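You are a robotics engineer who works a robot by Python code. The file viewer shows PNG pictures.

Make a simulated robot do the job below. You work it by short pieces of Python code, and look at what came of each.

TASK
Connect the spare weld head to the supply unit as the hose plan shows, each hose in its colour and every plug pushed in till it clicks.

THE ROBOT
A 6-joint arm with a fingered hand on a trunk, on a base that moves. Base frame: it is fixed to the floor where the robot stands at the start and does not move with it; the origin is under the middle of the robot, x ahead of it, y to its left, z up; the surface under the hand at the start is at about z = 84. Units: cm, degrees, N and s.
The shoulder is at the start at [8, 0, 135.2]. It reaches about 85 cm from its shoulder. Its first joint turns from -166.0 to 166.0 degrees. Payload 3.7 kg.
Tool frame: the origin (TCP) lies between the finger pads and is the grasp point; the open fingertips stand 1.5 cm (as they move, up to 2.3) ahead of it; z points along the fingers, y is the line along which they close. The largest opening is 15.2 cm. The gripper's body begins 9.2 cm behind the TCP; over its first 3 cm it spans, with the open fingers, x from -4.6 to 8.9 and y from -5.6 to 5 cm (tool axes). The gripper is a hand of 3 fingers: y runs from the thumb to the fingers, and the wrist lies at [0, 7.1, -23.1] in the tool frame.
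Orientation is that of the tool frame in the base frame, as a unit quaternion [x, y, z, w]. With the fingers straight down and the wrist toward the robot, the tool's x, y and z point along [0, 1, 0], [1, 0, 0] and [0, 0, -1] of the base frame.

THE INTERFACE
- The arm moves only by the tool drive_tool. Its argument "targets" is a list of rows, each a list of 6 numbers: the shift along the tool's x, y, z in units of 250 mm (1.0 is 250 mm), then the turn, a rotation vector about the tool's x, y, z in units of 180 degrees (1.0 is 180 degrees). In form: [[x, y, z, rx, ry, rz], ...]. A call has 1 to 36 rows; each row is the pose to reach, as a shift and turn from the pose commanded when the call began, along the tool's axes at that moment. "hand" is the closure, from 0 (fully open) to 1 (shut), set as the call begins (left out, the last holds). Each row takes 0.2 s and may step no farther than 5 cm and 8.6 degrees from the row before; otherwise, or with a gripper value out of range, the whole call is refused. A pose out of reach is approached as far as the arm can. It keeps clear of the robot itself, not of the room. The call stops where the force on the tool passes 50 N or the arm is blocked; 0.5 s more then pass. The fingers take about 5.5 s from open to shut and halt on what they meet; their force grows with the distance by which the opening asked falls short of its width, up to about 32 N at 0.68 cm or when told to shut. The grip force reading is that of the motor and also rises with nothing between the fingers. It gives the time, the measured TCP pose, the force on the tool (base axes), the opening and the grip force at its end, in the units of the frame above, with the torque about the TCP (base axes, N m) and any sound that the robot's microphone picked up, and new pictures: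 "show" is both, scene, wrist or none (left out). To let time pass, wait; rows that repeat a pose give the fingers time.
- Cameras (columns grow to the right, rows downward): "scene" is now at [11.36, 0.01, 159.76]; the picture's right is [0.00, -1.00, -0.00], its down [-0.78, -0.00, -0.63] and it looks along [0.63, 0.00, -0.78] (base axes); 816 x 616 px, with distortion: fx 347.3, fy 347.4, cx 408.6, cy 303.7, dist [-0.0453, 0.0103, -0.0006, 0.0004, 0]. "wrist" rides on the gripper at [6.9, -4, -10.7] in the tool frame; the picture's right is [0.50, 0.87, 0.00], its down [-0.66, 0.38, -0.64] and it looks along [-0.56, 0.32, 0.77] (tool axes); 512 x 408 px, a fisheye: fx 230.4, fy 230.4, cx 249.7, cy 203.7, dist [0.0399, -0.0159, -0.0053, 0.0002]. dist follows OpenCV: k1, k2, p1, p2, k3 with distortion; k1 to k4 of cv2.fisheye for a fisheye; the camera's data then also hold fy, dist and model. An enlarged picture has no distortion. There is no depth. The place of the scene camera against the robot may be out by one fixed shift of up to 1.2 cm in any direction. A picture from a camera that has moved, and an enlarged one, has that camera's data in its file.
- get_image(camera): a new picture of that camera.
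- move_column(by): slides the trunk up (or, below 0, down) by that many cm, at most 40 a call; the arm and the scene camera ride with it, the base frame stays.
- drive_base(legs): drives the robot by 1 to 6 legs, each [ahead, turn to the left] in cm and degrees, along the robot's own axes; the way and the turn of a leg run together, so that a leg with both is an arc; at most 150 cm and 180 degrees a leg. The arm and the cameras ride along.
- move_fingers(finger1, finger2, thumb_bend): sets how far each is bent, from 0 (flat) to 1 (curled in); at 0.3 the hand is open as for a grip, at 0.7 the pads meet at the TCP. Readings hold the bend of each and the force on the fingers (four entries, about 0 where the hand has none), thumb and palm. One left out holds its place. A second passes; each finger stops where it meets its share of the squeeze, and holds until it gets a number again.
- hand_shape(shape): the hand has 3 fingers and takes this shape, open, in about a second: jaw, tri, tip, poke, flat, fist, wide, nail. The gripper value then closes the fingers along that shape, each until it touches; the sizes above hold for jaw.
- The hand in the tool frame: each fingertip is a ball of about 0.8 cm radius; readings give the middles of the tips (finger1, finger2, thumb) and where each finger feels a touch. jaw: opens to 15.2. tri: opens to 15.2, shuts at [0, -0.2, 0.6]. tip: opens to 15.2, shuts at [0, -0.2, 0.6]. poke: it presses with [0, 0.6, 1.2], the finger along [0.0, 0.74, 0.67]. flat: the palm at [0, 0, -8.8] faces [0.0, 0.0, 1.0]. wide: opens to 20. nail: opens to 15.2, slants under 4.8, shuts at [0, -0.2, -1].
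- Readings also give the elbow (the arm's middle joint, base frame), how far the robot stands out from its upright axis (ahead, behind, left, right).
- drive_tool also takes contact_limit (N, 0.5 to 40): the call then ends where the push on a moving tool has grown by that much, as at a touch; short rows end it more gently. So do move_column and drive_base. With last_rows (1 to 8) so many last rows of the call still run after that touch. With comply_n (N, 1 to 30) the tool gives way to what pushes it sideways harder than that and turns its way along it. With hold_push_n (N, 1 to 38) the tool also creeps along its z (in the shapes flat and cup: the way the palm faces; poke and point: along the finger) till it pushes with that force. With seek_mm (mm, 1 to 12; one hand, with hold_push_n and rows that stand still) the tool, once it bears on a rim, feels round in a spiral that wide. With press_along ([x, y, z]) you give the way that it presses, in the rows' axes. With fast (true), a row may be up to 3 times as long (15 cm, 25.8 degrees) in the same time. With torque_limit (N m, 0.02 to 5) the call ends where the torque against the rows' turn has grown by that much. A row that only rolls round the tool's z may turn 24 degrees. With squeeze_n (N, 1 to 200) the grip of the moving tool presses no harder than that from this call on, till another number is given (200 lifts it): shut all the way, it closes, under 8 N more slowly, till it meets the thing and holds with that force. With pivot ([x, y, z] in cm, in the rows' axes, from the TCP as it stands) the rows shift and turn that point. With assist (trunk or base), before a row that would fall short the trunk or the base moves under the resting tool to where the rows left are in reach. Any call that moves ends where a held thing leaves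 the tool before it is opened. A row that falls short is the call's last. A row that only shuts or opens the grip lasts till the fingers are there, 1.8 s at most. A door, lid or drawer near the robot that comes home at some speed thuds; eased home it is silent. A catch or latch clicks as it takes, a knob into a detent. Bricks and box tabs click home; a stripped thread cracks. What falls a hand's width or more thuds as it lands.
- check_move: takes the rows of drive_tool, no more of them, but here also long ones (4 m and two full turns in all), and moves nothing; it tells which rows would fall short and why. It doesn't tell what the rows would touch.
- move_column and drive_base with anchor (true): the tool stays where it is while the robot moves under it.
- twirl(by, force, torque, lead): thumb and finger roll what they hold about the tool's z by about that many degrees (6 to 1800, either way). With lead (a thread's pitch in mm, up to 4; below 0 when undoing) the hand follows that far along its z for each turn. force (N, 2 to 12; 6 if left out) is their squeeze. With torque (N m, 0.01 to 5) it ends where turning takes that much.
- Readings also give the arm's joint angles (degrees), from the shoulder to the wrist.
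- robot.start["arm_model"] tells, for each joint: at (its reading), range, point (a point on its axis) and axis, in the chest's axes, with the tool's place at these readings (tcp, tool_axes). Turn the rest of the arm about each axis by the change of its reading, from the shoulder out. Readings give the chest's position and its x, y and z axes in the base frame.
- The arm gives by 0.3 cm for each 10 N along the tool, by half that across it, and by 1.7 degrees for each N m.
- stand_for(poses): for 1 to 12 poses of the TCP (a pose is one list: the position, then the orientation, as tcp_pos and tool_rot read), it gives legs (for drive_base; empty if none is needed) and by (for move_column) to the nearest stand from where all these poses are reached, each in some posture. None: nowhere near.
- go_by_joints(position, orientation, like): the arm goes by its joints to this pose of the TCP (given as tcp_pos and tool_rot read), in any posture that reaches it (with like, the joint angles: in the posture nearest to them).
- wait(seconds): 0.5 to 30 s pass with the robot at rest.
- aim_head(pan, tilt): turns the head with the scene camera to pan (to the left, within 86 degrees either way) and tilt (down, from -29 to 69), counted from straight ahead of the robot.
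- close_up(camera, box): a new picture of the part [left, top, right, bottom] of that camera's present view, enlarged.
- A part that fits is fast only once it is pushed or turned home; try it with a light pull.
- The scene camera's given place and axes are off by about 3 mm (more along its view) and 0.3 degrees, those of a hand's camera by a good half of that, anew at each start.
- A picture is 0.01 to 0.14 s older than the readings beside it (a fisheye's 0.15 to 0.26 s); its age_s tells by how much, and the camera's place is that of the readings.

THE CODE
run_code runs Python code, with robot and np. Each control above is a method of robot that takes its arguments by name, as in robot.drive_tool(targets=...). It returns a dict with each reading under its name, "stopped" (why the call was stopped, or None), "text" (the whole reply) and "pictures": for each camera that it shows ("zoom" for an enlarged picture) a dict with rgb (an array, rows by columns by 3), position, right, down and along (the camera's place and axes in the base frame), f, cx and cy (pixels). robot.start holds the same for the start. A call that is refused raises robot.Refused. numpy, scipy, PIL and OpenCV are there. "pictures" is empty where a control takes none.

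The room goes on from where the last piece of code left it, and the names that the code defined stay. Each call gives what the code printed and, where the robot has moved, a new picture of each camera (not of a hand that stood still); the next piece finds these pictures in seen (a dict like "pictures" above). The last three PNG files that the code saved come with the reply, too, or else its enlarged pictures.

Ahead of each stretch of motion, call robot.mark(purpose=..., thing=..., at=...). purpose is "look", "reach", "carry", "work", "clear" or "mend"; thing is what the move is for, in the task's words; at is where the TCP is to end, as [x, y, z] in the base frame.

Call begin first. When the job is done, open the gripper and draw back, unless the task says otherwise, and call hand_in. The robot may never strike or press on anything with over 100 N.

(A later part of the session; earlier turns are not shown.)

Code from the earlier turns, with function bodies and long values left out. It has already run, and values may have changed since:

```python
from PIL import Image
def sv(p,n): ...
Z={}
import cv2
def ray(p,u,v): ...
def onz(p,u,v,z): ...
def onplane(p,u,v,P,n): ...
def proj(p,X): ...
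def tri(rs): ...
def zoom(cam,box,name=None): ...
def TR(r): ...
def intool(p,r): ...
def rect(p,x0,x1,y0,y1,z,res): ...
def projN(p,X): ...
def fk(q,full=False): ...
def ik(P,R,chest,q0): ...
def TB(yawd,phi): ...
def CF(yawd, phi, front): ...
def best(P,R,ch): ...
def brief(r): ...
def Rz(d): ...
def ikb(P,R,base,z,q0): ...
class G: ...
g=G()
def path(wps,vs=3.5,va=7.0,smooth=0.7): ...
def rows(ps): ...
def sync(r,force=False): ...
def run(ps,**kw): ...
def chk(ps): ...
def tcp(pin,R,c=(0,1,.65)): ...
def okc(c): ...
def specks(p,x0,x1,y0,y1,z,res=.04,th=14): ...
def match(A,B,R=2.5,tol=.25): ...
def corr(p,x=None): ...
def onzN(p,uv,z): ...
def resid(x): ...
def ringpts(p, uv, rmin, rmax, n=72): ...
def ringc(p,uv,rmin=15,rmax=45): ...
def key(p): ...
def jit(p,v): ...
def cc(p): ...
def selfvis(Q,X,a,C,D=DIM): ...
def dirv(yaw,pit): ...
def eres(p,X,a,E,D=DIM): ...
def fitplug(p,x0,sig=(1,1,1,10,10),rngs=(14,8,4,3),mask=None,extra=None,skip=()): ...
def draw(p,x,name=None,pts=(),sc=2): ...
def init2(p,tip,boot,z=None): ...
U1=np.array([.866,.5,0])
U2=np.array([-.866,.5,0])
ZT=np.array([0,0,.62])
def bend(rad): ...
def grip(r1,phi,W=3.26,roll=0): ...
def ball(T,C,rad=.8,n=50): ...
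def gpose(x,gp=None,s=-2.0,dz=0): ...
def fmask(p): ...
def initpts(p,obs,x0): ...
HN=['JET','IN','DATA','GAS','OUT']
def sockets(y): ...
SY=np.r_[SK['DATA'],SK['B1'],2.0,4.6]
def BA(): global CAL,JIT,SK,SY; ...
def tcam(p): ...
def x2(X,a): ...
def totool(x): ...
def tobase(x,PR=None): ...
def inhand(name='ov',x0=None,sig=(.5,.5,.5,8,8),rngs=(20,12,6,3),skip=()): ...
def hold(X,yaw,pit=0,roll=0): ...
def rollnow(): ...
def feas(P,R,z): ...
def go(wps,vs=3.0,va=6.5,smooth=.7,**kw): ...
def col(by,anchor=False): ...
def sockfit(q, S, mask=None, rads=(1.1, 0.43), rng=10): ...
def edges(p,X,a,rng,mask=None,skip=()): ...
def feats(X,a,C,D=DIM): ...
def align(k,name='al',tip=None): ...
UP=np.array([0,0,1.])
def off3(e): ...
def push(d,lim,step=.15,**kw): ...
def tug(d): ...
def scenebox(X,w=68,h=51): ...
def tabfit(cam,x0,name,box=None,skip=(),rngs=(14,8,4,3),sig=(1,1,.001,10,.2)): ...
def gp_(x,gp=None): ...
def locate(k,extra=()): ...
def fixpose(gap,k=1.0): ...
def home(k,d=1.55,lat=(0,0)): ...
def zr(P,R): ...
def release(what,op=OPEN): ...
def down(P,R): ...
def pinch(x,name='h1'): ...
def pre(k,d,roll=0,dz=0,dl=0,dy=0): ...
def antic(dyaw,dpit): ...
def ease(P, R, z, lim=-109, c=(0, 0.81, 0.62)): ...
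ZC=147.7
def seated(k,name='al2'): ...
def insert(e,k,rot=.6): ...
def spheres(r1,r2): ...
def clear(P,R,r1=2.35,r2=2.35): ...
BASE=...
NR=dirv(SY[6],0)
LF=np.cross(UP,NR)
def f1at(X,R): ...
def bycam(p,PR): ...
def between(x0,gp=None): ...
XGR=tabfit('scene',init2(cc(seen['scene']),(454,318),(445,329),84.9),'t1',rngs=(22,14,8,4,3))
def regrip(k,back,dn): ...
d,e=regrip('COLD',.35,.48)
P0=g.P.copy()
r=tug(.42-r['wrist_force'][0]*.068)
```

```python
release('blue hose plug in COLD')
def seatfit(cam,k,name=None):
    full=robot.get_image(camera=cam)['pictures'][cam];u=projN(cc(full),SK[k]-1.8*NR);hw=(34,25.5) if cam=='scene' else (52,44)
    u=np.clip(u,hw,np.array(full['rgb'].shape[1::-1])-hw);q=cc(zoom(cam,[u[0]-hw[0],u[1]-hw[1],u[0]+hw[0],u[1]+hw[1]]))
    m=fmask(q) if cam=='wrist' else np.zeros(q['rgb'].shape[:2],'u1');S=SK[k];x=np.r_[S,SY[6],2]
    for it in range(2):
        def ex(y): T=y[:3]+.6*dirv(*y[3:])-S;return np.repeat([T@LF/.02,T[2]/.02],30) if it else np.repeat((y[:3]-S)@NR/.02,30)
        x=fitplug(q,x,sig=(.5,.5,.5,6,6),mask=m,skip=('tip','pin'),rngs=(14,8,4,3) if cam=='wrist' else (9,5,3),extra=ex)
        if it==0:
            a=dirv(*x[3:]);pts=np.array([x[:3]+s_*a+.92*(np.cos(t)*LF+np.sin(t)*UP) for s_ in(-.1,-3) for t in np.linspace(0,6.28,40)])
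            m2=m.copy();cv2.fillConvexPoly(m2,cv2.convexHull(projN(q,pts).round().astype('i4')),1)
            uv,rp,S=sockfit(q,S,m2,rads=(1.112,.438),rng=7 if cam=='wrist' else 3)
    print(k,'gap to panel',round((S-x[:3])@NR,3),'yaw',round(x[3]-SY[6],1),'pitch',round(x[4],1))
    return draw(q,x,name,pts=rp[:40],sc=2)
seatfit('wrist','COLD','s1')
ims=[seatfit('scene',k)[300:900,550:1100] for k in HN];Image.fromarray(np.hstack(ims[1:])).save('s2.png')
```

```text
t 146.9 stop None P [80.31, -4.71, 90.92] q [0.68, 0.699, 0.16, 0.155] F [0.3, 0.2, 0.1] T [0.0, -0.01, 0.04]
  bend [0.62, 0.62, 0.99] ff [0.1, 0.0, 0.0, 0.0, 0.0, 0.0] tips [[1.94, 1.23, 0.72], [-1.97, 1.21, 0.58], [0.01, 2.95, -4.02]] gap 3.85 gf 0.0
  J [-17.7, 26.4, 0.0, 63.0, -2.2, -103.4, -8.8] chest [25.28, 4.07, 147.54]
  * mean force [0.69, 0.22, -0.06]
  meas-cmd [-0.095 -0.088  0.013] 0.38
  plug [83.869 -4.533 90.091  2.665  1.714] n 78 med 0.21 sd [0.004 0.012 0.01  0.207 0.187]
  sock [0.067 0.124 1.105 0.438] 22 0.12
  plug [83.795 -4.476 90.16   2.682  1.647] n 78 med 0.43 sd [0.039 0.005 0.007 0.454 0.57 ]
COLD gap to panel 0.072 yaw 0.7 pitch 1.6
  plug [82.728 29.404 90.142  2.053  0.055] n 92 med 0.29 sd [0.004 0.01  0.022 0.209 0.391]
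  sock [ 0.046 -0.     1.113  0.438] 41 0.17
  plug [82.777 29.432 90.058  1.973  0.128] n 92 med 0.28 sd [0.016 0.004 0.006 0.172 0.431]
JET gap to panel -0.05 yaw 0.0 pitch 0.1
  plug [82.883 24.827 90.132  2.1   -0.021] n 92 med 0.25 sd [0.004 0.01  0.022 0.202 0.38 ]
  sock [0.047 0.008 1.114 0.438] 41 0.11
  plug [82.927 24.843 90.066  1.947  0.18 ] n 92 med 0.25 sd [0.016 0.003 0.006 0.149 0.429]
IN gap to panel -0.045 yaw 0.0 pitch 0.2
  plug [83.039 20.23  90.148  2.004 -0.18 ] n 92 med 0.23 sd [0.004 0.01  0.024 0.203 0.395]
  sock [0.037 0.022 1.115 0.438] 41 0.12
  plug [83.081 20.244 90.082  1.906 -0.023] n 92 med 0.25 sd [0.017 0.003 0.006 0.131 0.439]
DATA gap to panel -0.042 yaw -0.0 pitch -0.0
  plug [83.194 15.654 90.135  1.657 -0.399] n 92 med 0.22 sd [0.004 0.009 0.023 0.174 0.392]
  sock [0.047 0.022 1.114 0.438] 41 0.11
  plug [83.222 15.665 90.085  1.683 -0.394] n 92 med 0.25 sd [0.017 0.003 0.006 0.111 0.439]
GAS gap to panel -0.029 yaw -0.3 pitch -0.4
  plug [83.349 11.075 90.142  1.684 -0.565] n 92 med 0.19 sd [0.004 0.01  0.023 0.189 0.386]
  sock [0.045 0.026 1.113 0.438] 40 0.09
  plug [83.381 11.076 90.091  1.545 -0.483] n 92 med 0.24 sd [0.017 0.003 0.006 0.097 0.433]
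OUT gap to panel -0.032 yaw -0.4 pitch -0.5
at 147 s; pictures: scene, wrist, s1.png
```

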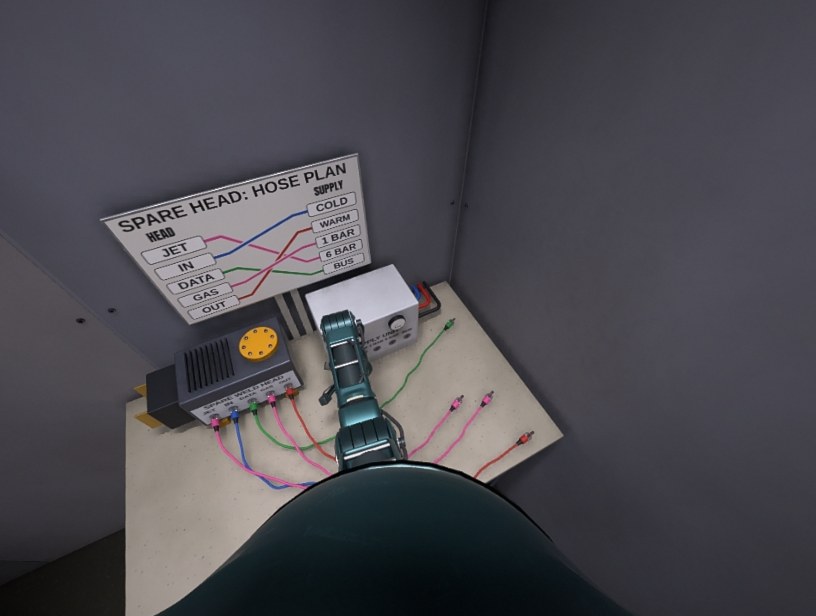

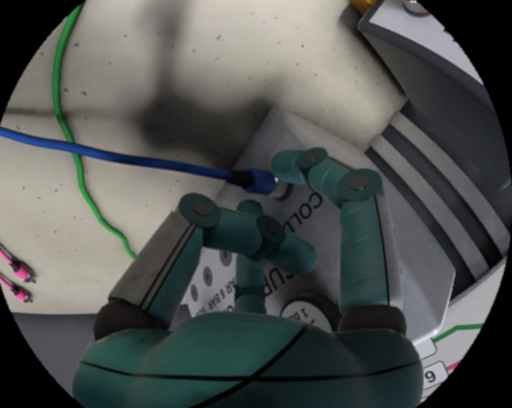

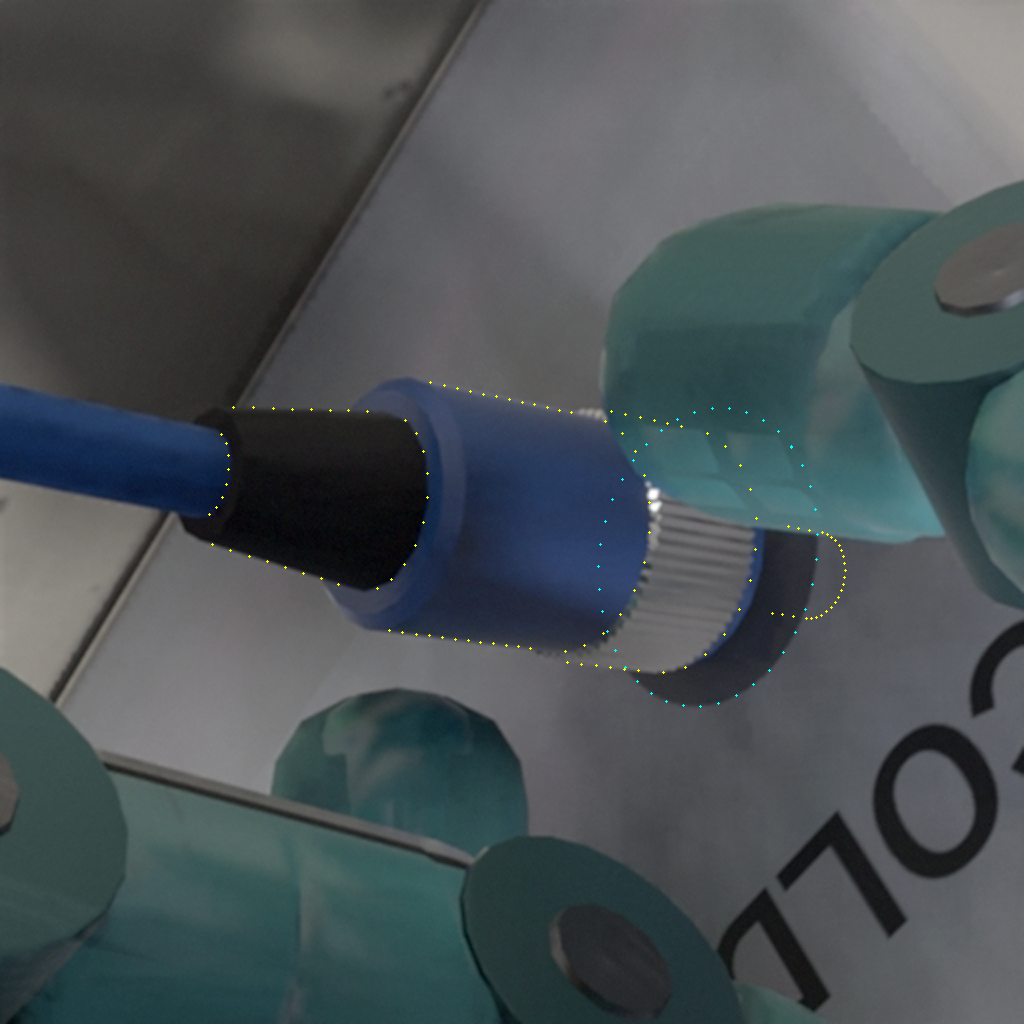

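```python
robot.mark(purpose='work',thing='blue hose plug into COLD',at=(g.P-.5*UP).tolist())
r=go([(g.P-UP*.6-NR*.05,g.R,.3)])
r=robot.move_fingers(finger1=.72,finger2=.72);brief(r);sync(r)
g.h=totool(np.r_[SK['COLD']-.07*NR,SY[6],1]);inhand(None,rngs=(20,12,6,3),sig=(.5,.5,.5,2,2),skip=('ak','tip','pin'));seated('COLD',"al1")
fz=r['mean force'][2];print(fz)
r=push(1.05*NR+UP*np.clip(fz*.06,-.1,.25),20,step=.22);seated('COLD','al1')
r=tug(.62-r['wrist_force'][0]*.07);seated('COLD')
```

```text
t 148.3 stop None P [80.35, -4.73, 90.37] q [0.68, 0.699, 0.16, 0.155] F [-0.3, 0.8, 0.2] T [-0.03, 0.01, 0.02]
  bend [0.62, 0.62, 0.99] ff [0.0, 0.0, 0.1, 0.1, 0.0, 0.0] tips [[1.94, 1.23, 0.72], [-1.97, 1.21, 0.58], [0.01, 2.95, -4.02]] gap 3.85 gf 0.2
  J [-17.6, 26.3, 0.0, 61.7, -2.2, -102.0, -8.8] chest [25.29, 4.08, 147.54]
  * joints allow a turn about the tool's z of [180.0, -150.0]
  meas-cmd [-0.005 -0.106  0.063] 0.38
t 149.2 stop None P [80.37, -4.66, 90.43] q [0.679, 0.699, 0.161, 0.158] F [0.6, -0.3, 3.6] T [-0.02, 0.0, -0.03]
  bend [0.65, 0.65, 1.0] ff [9.5, 10.1, 0.0, 0.0, 0.1, 0.0] tips [[1.39, 0.89, 0.97], [-1.42, 0.78, 0.86], [-0.03, 2.95, -4.02]] gap 3.94 gf 9.9
  J [-17.6, 26.3, 0.0, 62.1, -2.2, -102.2, -8.8] chest [25.24, 4.08, 147.54]
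  * mean force [0.05, -0.08, 1.7]
  * touch [[0.88, 0.76, 0.97], [-0.84, 0.85, 1.06], None]
  meas-cmd [ 0.015 -0.036  0.123] 0.27
  plug [-0.041  2.893  2.026 89.376 22.588] n 55 med 0.24 sd [0.012 0.011 0.014 0.285 0.269]
   tips [-2.241 -2.413] mid [-2.327  0.048  0.235] touch [array([-2.366,  0.944,  0.159]), array([-2.265, -0.777,  0.104])]
   base [83.859 -4.603 89.882  2.218  3.475]
  plug [-0.041  2.894  2.027 89.375 22.57 ] n 53 med 0.24 sd [0.012 0.011 0.014 0.285 0.266]
   tips [-2.241 -2.413] mid [-2.327  0.049  0.237] touch [array([-2.366,  0.944,  0.161]), array([-2.266, -0.777,  0.105])]
   base [83.86  -4.603 89.881  2.22   3.494]
  tip px [463.657 306.254] tool by cam - reading [-0.014  0.002  0.095] - cmd [ 0.001 -0.035  0.218]
  sock [-0.023 -0.013  1.116  0.491] 22 0.12
  socket - tip (gap, left, up) [-1.324  0.044 -0.006] yaw err 0.22 pitch 3.44
  pin depth by picture 1.25
1.7
t 150.6 stop None P [80.41, -4.67, 90.4] q [0.681, 0.699, 0.156, 0.152] F [-11.7, -0.6, 3.3] T [-0.04, 0.0, -0.02]
  bend [0.65, 0.65, 1.0] ff [13.7, 14.0, 0.0, 0.0, 0.0, 0.0] tips [[1.43, 0.78, 0.69], [-1.44, 0.85, 0.79], [-0.03, 2.95, -4.02]] gap 3.94 gf 14.1
  J [-17.8, 27.9, 0.0, 59.0, -2.2, -101.7, -8.6] chest [25.0, 3.96, 147.55]
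  * touch [[0.79, 0.71, 1.03], [-0.9, 0.68, 1.01], None]
  * joints allow a turn about the tool's z of [180.0, -150.0]
  meas-cmd [-0.994 -0.082 -0.009] 0.78
  went 1.05 of 1.05
  plug [-0.031  2.789  1.884 89.317 20.979] n 56 med 0.22 sd [0.012 0.011 0.014 0.287 0.275]
   tips [-2.287 -2.218] mid [-2.252  0.049  0.362] touch [array([-2.238,  0.845,  0.057]), array([-2.292, -0.844,  0.058])]
   base [83.735 -4.614 89.88   2.134  4.183]
  tip px [461.114 310.498] tool by cam - reading [0.136 0.083 0.018] - cmd [-0.858  0.001  0.009]
  sock [ 0.066 -0.052  1.112  0.438] 19 0.09
  socket - tip (gap, left, up) [-1.352  0.062  0.005] yaw err 0.16 pitch 4.26
  pin depth by picture 1.25
t 152.0 stop None P [80.32, -4.63, 90.63] q [0.679, 0.698, 0.162, 0.159] F [5.0, 0.4, 1.3] T [-0.01, -0.05, 0.03]
  bend [0.65, 0.65, 1.0] ff [7.8, 8.3, 0.1, 0.0, 0.1, 0.1] tips [[1.37, 0.85, 0.95], [-1.43, 0.8, 0.94], [-0.03, 2.95, -4.02]] gap 3.96 gf 8.0
  J [-17.6, 25.8, 0.0, 63.1, -2.2, -102.5, -8.8] chest [25.36, 4.04, 147.6]
  * mean force [4.48, -0.26, 1.31]
  * touch [[0.8, 0.76, 1.0], [-0.94, 0.74, 1.21], None]
  * joints allow a turn about the tool's z of [180.0, -150.0]
  meas-cmd [0.354 0.007 0.221] 0.4
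  plug [-0.055  2.925  2.079 89.37  22.323] n 57 med 0.25 sd [0.013 0.011 0.015 0.303 0.291]
   tips [-2.334 -2.412] mid [-2.373  0.048  0.252] touch [array([-2.404,  0.878,  0.18 ]), array([-2.36 , -0.861, -0.029])]
   base [83.863 -4.59  90.058  2.147  3.918]
  tip px [464.327 305.898] tool by cam - reading [ 0.024 -0.063 -0.18 ] - cmd [ 0.378 -0.056  0.041]
  sock [-0.058 -0.099  1.116  0.479] 24 0.16
  socket - tip (gap, left, up) [-1.363  0.055 -0.006] yaw err 0.24 pitch 3.87
  pin depth by picture 1.28
at 152 s; pictures: scene, wrist, al1.png, al2.png
```

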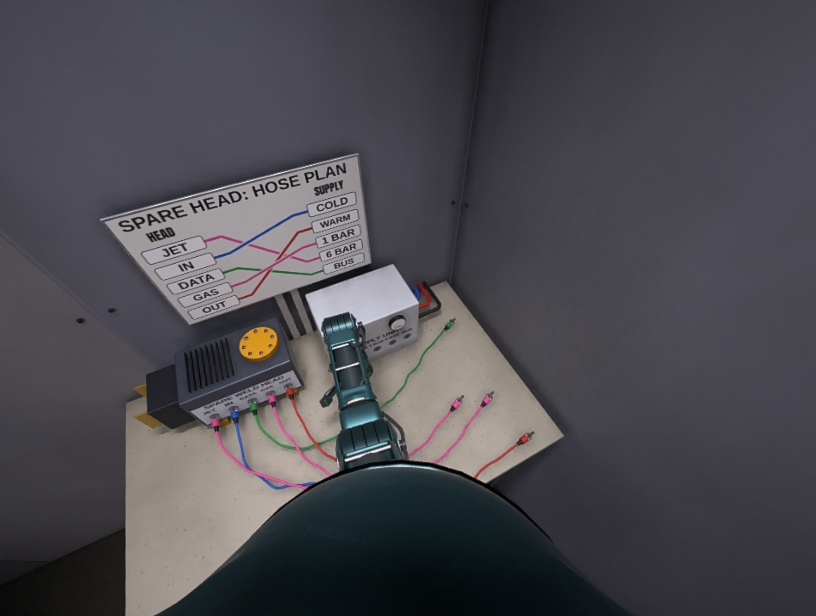

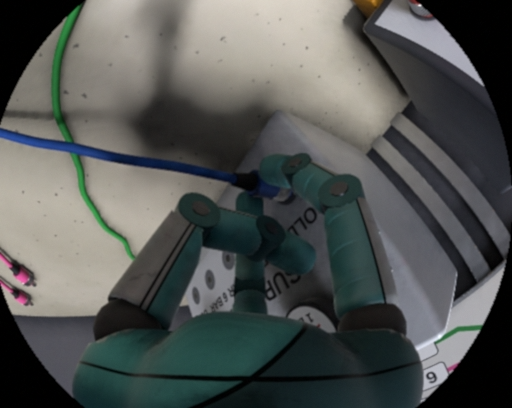

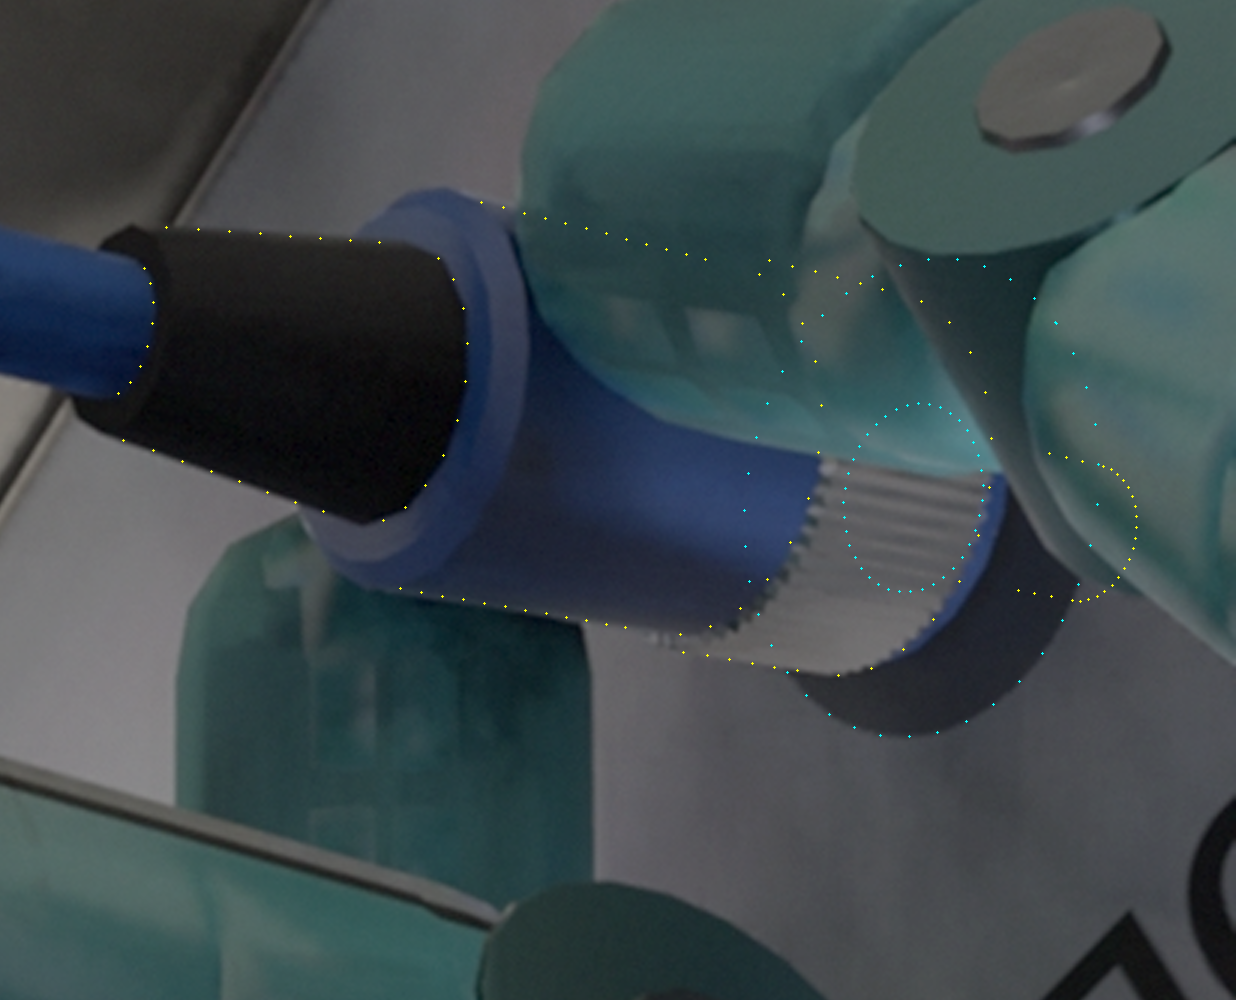

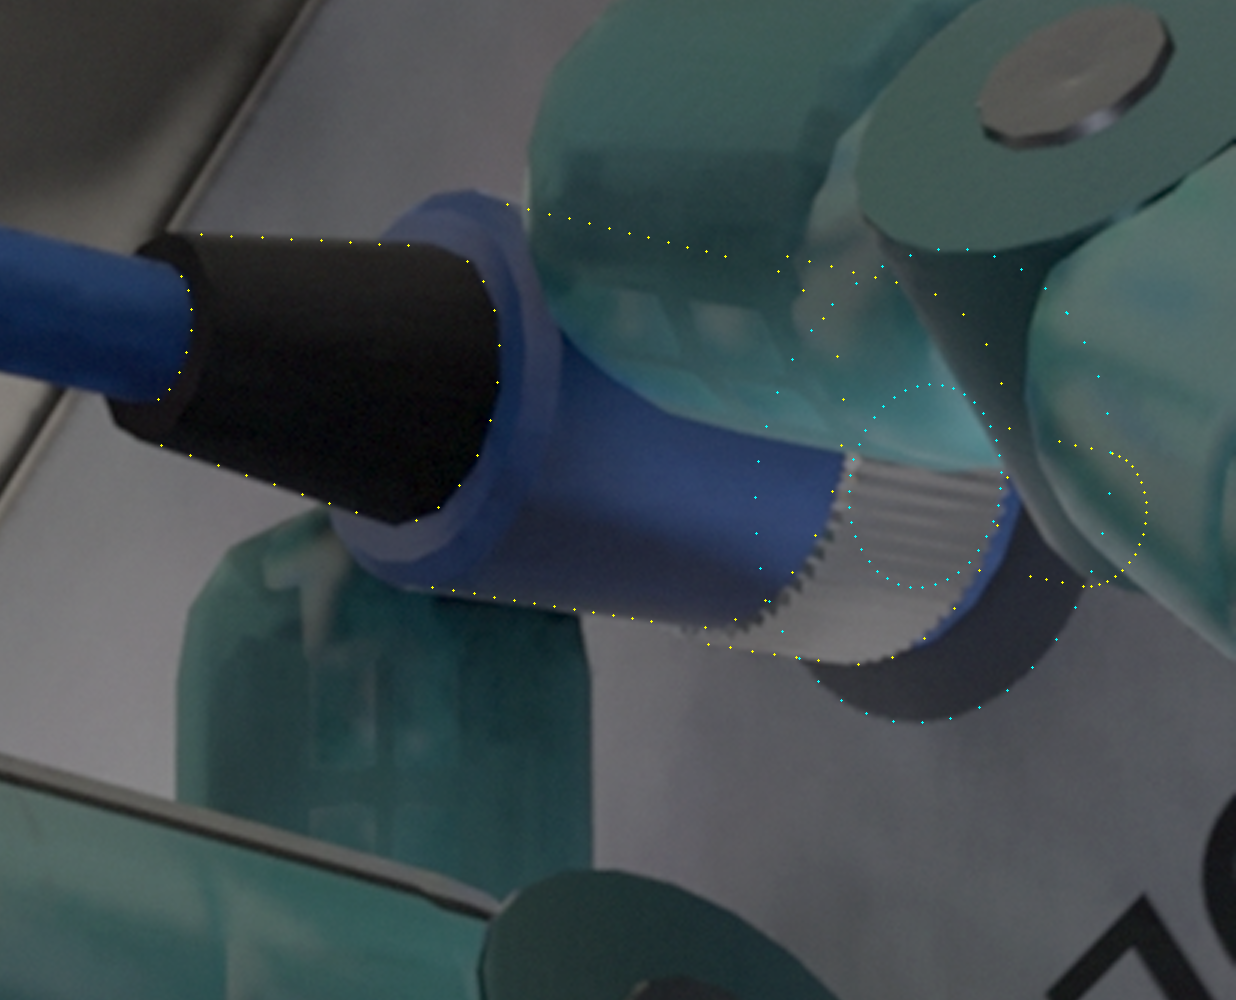

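```python
XGR=tabfit('scene',XGR,None)
a=dirv(XGR[3],0);l=np.cross(UP,a)
OPG=.6;RO=8.4-19*(OPG-.3);T1=RO*U1+ZT;T2=RO*U2+ZT
def lowest(R): return min((R@np.array([sx*(RO*.866+.15),RO*.5-.45,1.62]))[2] for sx in(1,-1))
def rk(F,yaw,ph,clr=.22):
    R=TB(yaw,ph);P=np.r_[F,0]-R@T1;P[2]=84.0+clr-lowest(R);return P,R
F0=(XGR[:3]-3.0*a+1.85*l)[:2]
K0=rk(F0,-28,41);K1=rk(F0-3.2*l[:2]+.3*a[:2],-34,39);K2=rk(F0+[-9.0,-3.2],-60,32)
for K in(K0,K1,K2): print(K[0],clear(*K,RO,RO).min(),zr(*K))
d=K0[0]+K0[1]@T2-XGR[:3];print('f2',d@a,d@l,'thumb z',(K0[0]+K0[1]@[0,-2.6,-4.2]),K0[0]+K0[1]@T1)
print('pipe',tri([ray(cc(Z['sup']),728,372),ray(cc(Z['z3']),403,172)]))
```

```text
plug [ 86.801 -39.186  84.897 -64.175  -0.059] n 113 med 0.25 sd [0.007 0.007 0.001 0.155 0.166]
[ 84.803 -37.075  84.852] 3.6 (117, 132)
[ 81.909 -38.477  84.913] 5.1 (120, 134)
[ 75.398 -38.773  85.117] 5.3 (127, 139)
f2 -0.2397583576400763 -1.924888479913307 thumb z [ 80.638 -34.86   86.316] [ 87.159 -35.68   85.27 ]
pipe (array([ 90.853, -36.732,  88.741]), [0.1777933209162333, 0.17779332091624098])
at 152 s; pictures: 321_zoom.png
```

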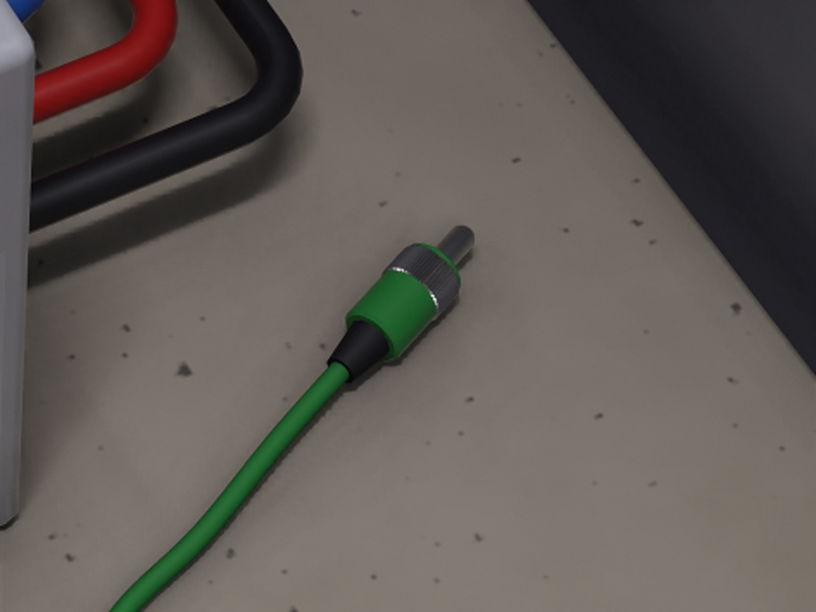

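```python
K0=rk(F0,-35,41);K1=rk(F0-3.2*l[:2]+.3*a[:2],-45,38);K2=rk(F0+[-9.0,-3.2],-68,31)
for K in(K0,K1,K2): print(K[0],clear(*K,RO,RO).min(),ikb(*K,BASE,131,[0,60,0,60,0,-80,0]))
DZ=16.6
wps=[(g.P+[-.5,0,3.0],g.R,1.5),ease(tcp([78.5,-20,98],TB(-15,38)),TB(-15,38),ZC),(K0[0]+[-.3,0,DZ+2.3],K0[1])]
ps=path(wps,3.3,6.5);c=chk(ps);print(min(clear(P,R,RO,RO).min() for P,R in ps[2:]))
if okc(c):
    release('blue hose plug in COLD',OPG)
    robot.mark(purpose='reach',thing='green hose, right plug',at=K0[0].tolist())
    r=go(wps,vs=3.3);col(-DZ)
    x=tabfit('wrist',XGR,'t1');seatfit('scene','COLD','s1')
```

```text
[ 84.651 -36.777  84.852] 2.2 (array([ 11.229,  50.032,   0.   ,  36.963,   0.021, -85.999,  -0.934]), np.float64(4.11317407380002e-12))
[ 81.734 -37.975  84.942] 2.7 (array([ 12.463,  48.28 ,   0.   ,  41.863,   0.278, -92.128,   7.839]), np.float64(1.5242354161831742e-13))
[ 75.438 -38.387  85.145] 3.5 (array([  14.986,   44.497,    0.   ,   51.909,    4.398, -104.309,   29.102]), np.float64(1.226195786322947e-14))
15 rows; every row is in reach
fingertips at the last pose, as now bent (base frame): [[86.1, -36.4, 103.6], [84.5, -38.7, 103.6], [83.9, -36.6, 108.7]]
-0.1
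t 153.2 stop None P [79.93, -4.71, 90.45] q [0.68, 0.699, 0.16, 0.155] F [0.2, -0.6, 0.5] T [0.02, 0.02, -0.02]
  bend [0.6, 0.6, 0.99] ff [0.0, 0.0, 0.1, 0.0, 0.1, 0.1] tips [[2.42, 1.37, 0.7], [-2.43, 1.36, 0.72], [0.08, 3.01, -4.01]] gap 3.95 gf 0.1
  J [-17.5, 25.5, 0.0, 63.3, -2.2, -102.9, -9.0] chest [25.35, 4.04, 147.57]
  * mean force [1.24, -0.03, 0.66]
  meas-cmd [-0.036 -0.073  0.041] 0.38
t 156.6 stop None P [84.26, -36.81, 103.8] q [0.832, 0.43, 0.161, 0.31] F [0.0, -0.2, -0.3] T [-0.05, 0.04, 0.0]
  bend [0.6, 0.6, 1.0] ff [0.0, 0.0, 0.1, 0.1, 0.0, 0.0] tips [[2.38, 1.42, 0.57], [-2.43, 1.29, 0.59], [0.08, 3.01, -4.01]] gap 3.89 gf 0.1
  J [11.4, 48.1, 0.0, 46.1, 0.1, -93.4, -0.8] chest [25.38, 4.01, 147.57]
  * joints allow a turn about the tool's z of [170.0, -160.0]
  meas-cmd [-0.091 -0.033  0.048] 0.33
t 159.0 stop None P [84.22, -36.77, 87.21] q [0.833, 0.43, 0.16, 0.309] F [0.4, 0.8, 1.0] T [-0.01, 0.01, 0.01]
  bend [0.6, 0.6, 1.0] ff [0.1, 0.0, 0.0, 0.0, 0.1, 0.0] tips [[2.38, 1.42, 0.57], [-2.43, 1.29, 0.59], [-0.07, 2.9, -3.92]] gap 3.92 gf 0.0
  J [11.4, 48.2, 0.0, 46.0, 0.1, -93.4, -0.9] chest [25.35, 4.07, 130.99]
  meas-cmd [-0.131  0.007  0.058] 0.47
  plug [ 86.695 -39.18   84.897 -64.141  -0.276] n 102 med 0.3 sd [0.007 0.011 0.001 0.111 0.12 ]
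  plug [83.868 -4.488 90.001  2.036  2.358] n 91 med 0.22 sd [0.004 0.008 0.018 0.178 0.334]
  sock [0.056 0.061 1.111 0.438] 41 0.12
  plug [83.794 -4.48  90.093  2.086  2.145] n 91 med 0.24 sd [0.017 0.003 0.005 0.083 0.369]
COLD gap to panel 0.073 yaw 0.1 pitch 2.1
at 159 s; pictures: scene, wrist, t1.png, s1.png
```

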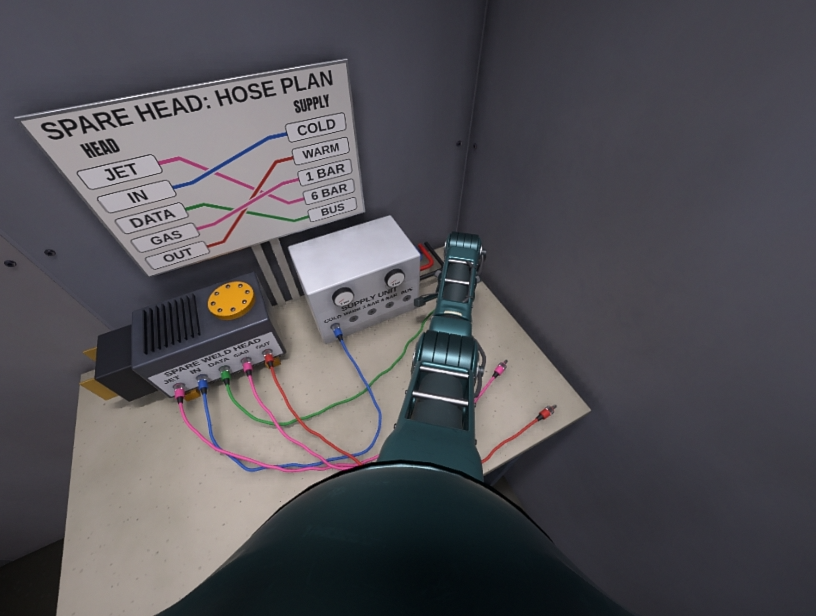

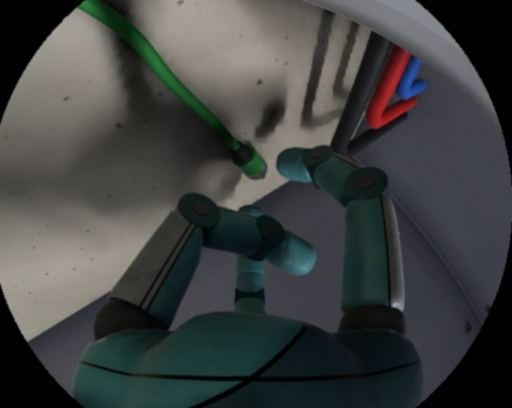

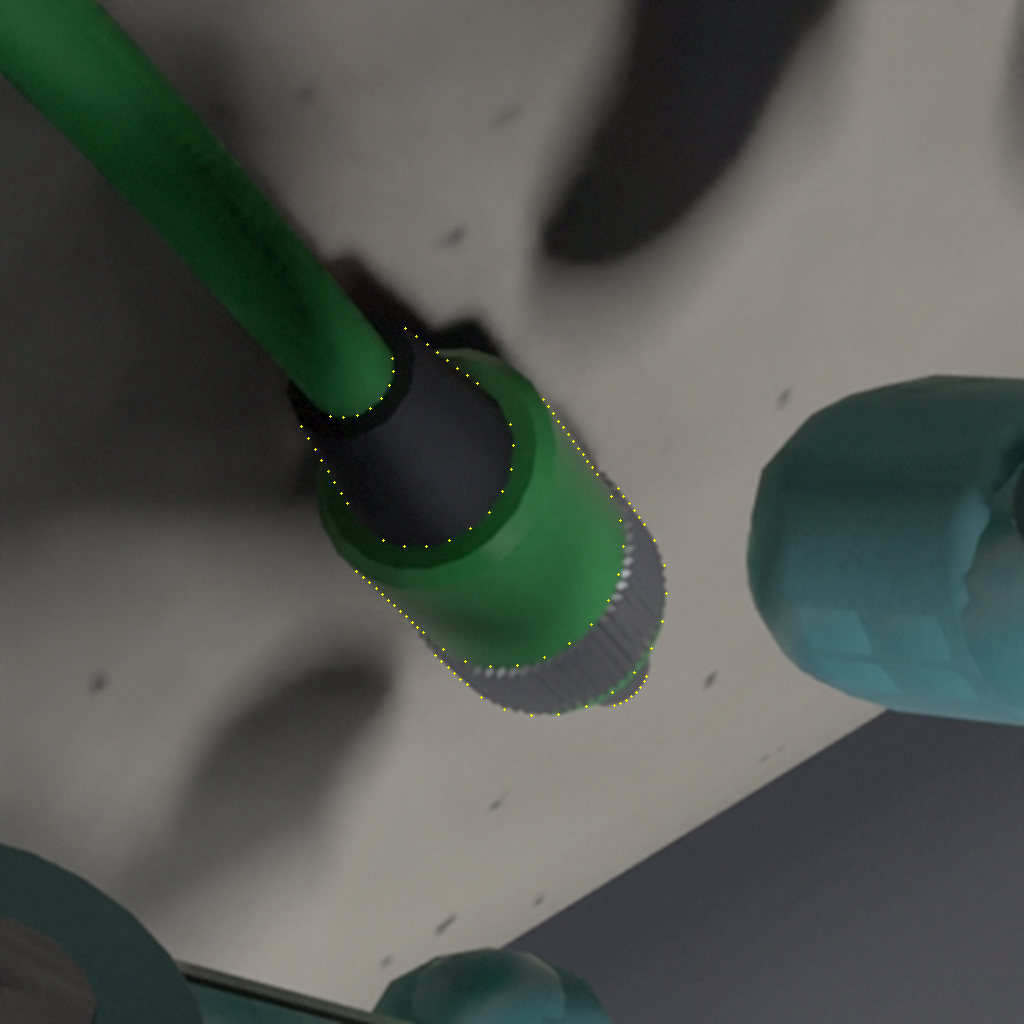

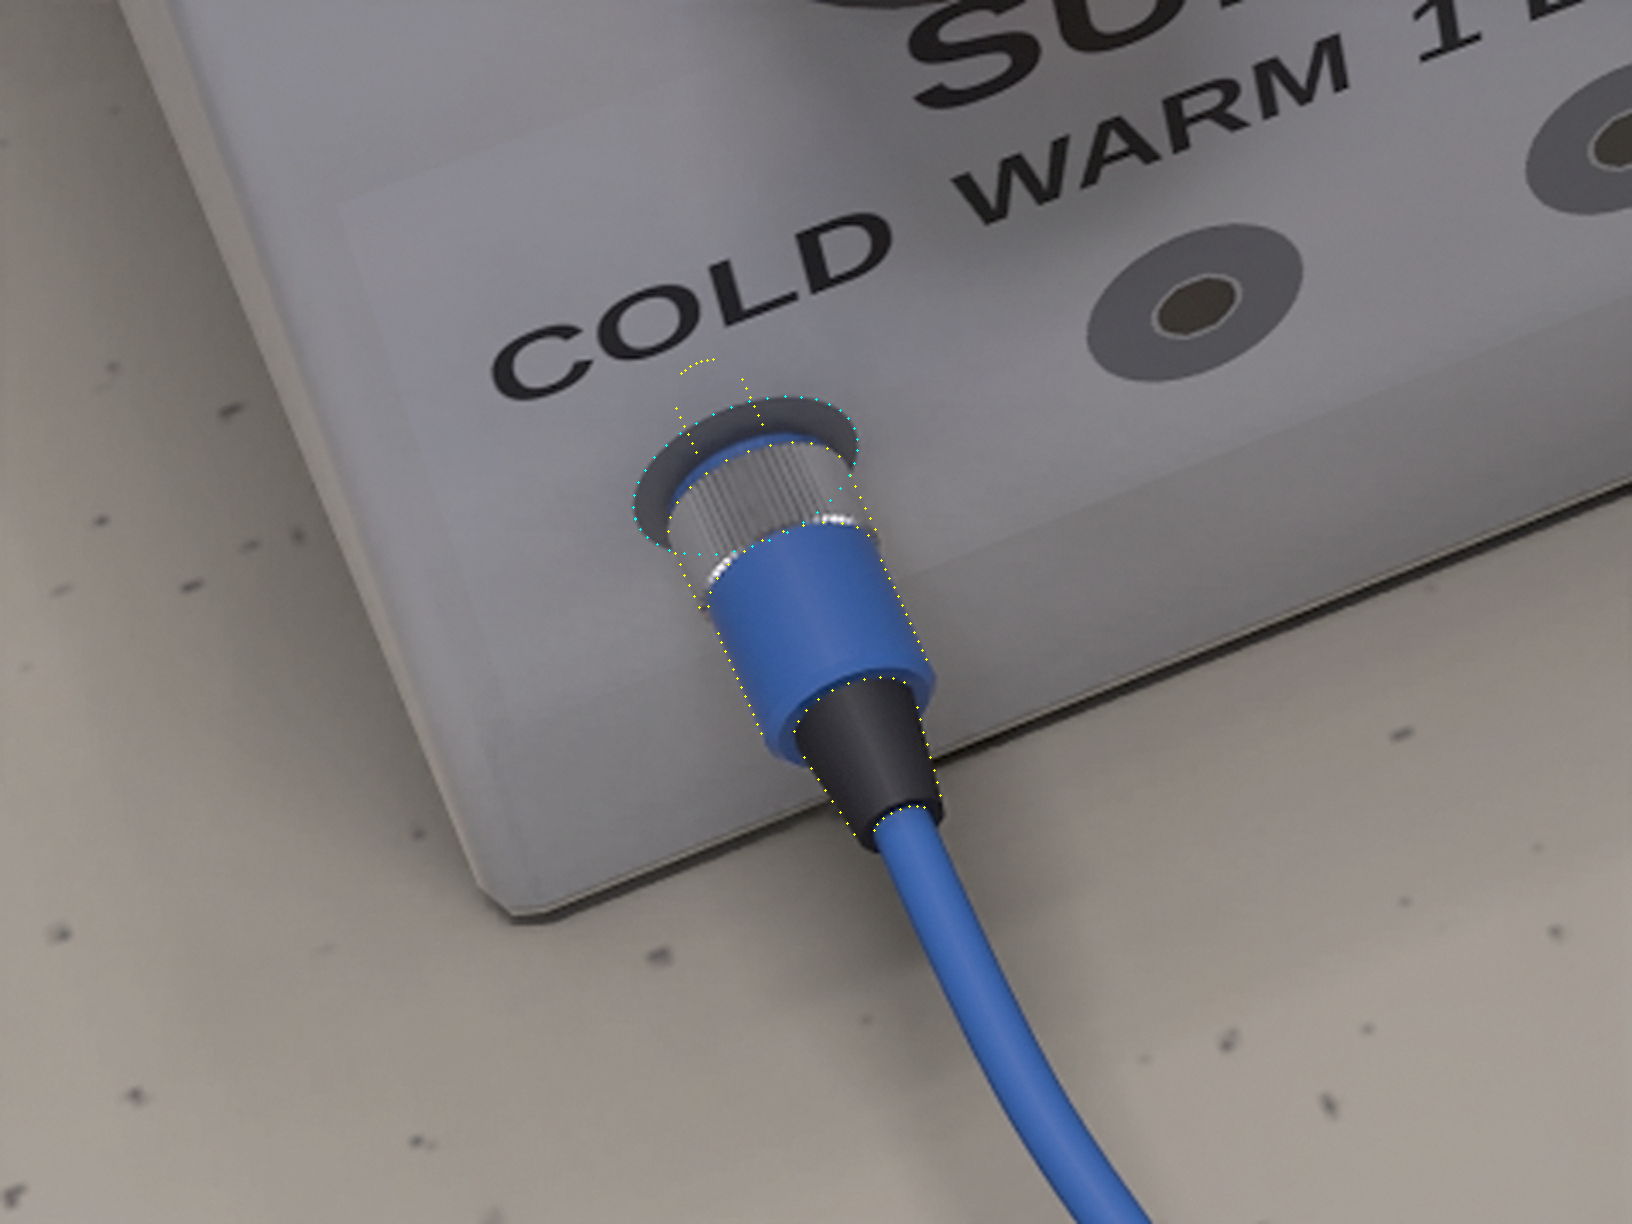

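```python
robot.mark(purpose='work',thing='green hose, right plug: slide it clear of the supply unit',at=K2[0].tolist())
r=go([(K0[0]+[0,0,1.2],K0[1],.8),(K0[0]+[0,0,-.05],K0[1],.5),K1+(1.0,),K2+(1.0,)],smooth=.3,va=4)
p=zoom('wrist',[200,120,320,225]);Z['wb']=p;draw(cc(p),None,'h1')
```

```text
t 162.5 stop None P [75.36, -38.26, 85.06] q [0.947, 0.182, 0.051, 0.26] F [0.3, 0.6, 0.2] T [-0.02, 0.0, 0.0]
  bend [0.6, 0.6, 1.0] ff [0.2, 0.0, 0.0, 0.0, 0.1, 0.0] tips [[2.38, 1.42, 0.57], [-2.43, 1.29, 0.59], [-0.07, 2.9, -3.92]] gap 3.91 gf 0.5
  J [15.1, 44.2, 0.0, 52.5, 4.7, -104.8, 29.3] chest [25.35, 4.05, 130.99]
  * joints allow a turn about the tool's z of [140.0, -200.0]
  meas-cmd [-0.078  0.127 -0.085] 0.36
at 163 s; pictures: scene, wrist, h1.png
```

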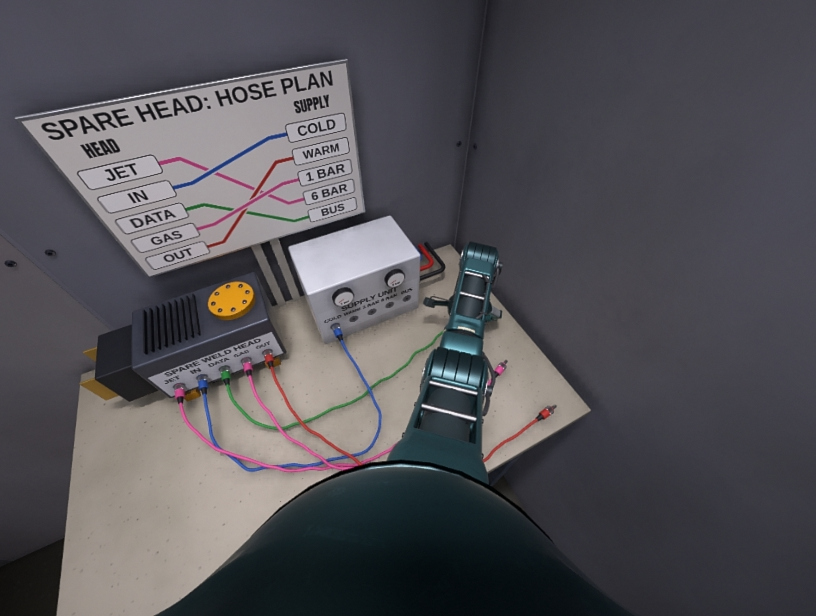

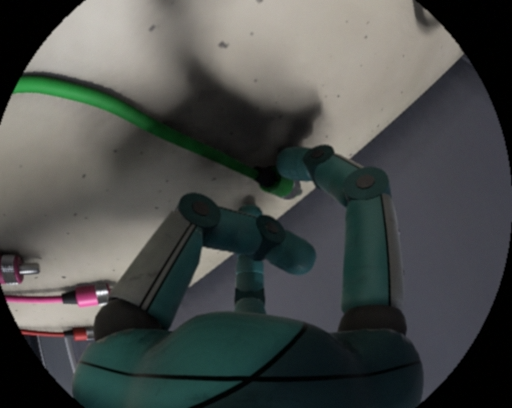

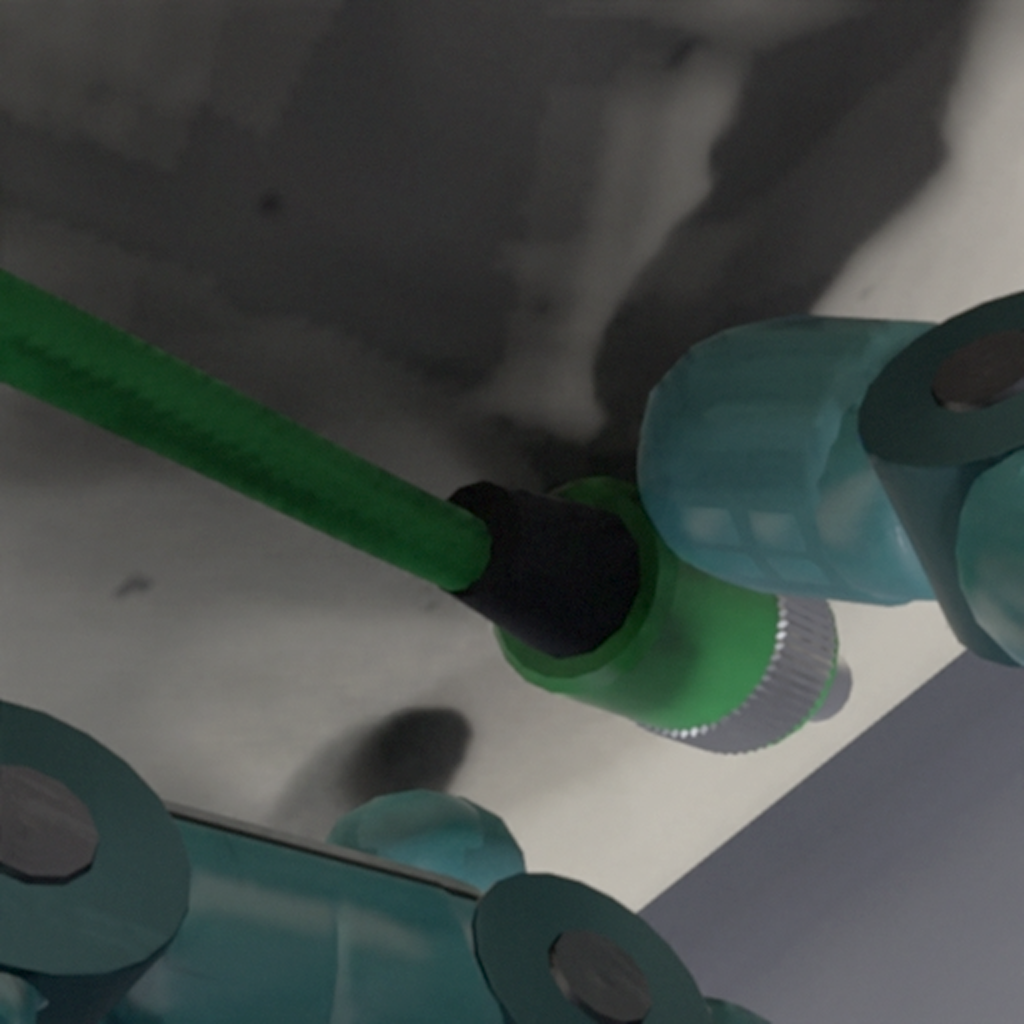

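```python
q=cc(Z['wb']);x0=init2(q,(408,342),(230,268),84.9)
x1=fitplug(q,x0,sig=(1,1,.001,10,.2),mask=fmask(q),skip=('ak',));draw(q,x1,'t1')
q=bycam(Z['wb'],TR(g.r));x2_=fitplug(q,init2(q,(408,342),(230,268),84.9),sig=(1,1,.001,10,.2),mask=fmask(q),skip=('ak',));xg_=(x1+x2_)/2
for ph in (29,27):
  for dx in (0,-1,-2,-3): print(ph,dx,clear(*gp_(xg_+[dx,0,0,dx*2,0],grip(1.62,ph,W=2.806))).min(),end=' | ')
```

```text
plug [ 76.964 -42.222  84.9   -81.244   0.037] n 78 med 0.25 sd [0.007 0.011 0.001 0.134 0.121]
  plug [ 77.002 -41.8    84.9   -81.427  -0.517] n 78 med 0.23 sd [0.005 0.011 0.001 0.115 0.137]
29 0 0.7 | 29 -1 1.3 | 29 -2 1.8 | 29 -3 2.4 | 27 0 0.9 | 27 -1 1.4 | 27 -2 2.0 | 27 -3 2.5 |
at 163 s; pictures: t1.png
```

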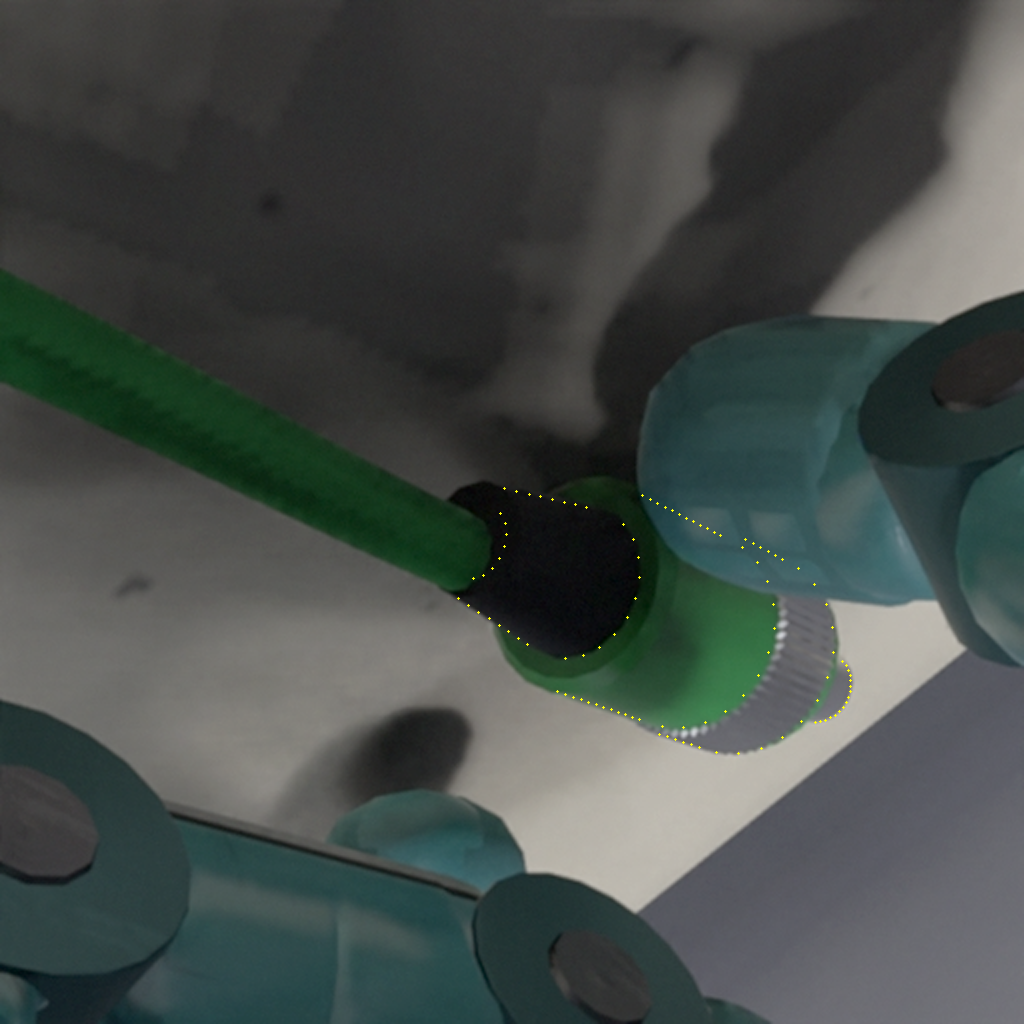

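```python
P,R=gp_(xg_);P=P+[0,0,-.1]
robot.mark(purpose='reach',thing='green hose, right plug',at=P.tolist())
r=go([(P,R,.4)],va=4)
o=between(xg_);T=np.array(r['fingertips'])
if abs(o[1])<.22 and abs(o[0])<.4 and abs(T[0,0]+T[1,0])<.22: pinch(xg_)
```

```text
t 164.1 stop None P [76.52, -38.95, 85.25] q [0.965, 0.074, 0.018, 0.251] F [0.0, -0.3, 0.8] T [0.04, 0.0, -0.01]
  bend [0.6, 0.6, 1.0] ff [0.0, 0.0, 0.0, 0.0, 0.1, 0.1] tips [[2.38, 1.42, 0.57], [-2.43, 1.29, 0.59], [0.04, 2.93, -4.0]] gap 3.92 gf 0.0
  J [14.1, 52.7, 0.0, 35.6, 7.3, -96.4, 42.8] chest [25.37, 4.06, 130.99]
  * joints allow a turn about the tool's z of [120.0, -10.0]
  meas-cmd [ 0.005 -0.012  0.03 ] 0.21
  cam noise [ 0.144  0.195 -0.041]
  plug [ 77.244 -41.947  84.917 -81.423  -0.226] n 107 med 0.25 sd [0.004 0.007 0.001 0.085 0.098]
  plug off (fwd,left,up) [-0.037  0.269  0.09 ]
at 164 s; pictures: scene, wrist, 338_zoom.png
```

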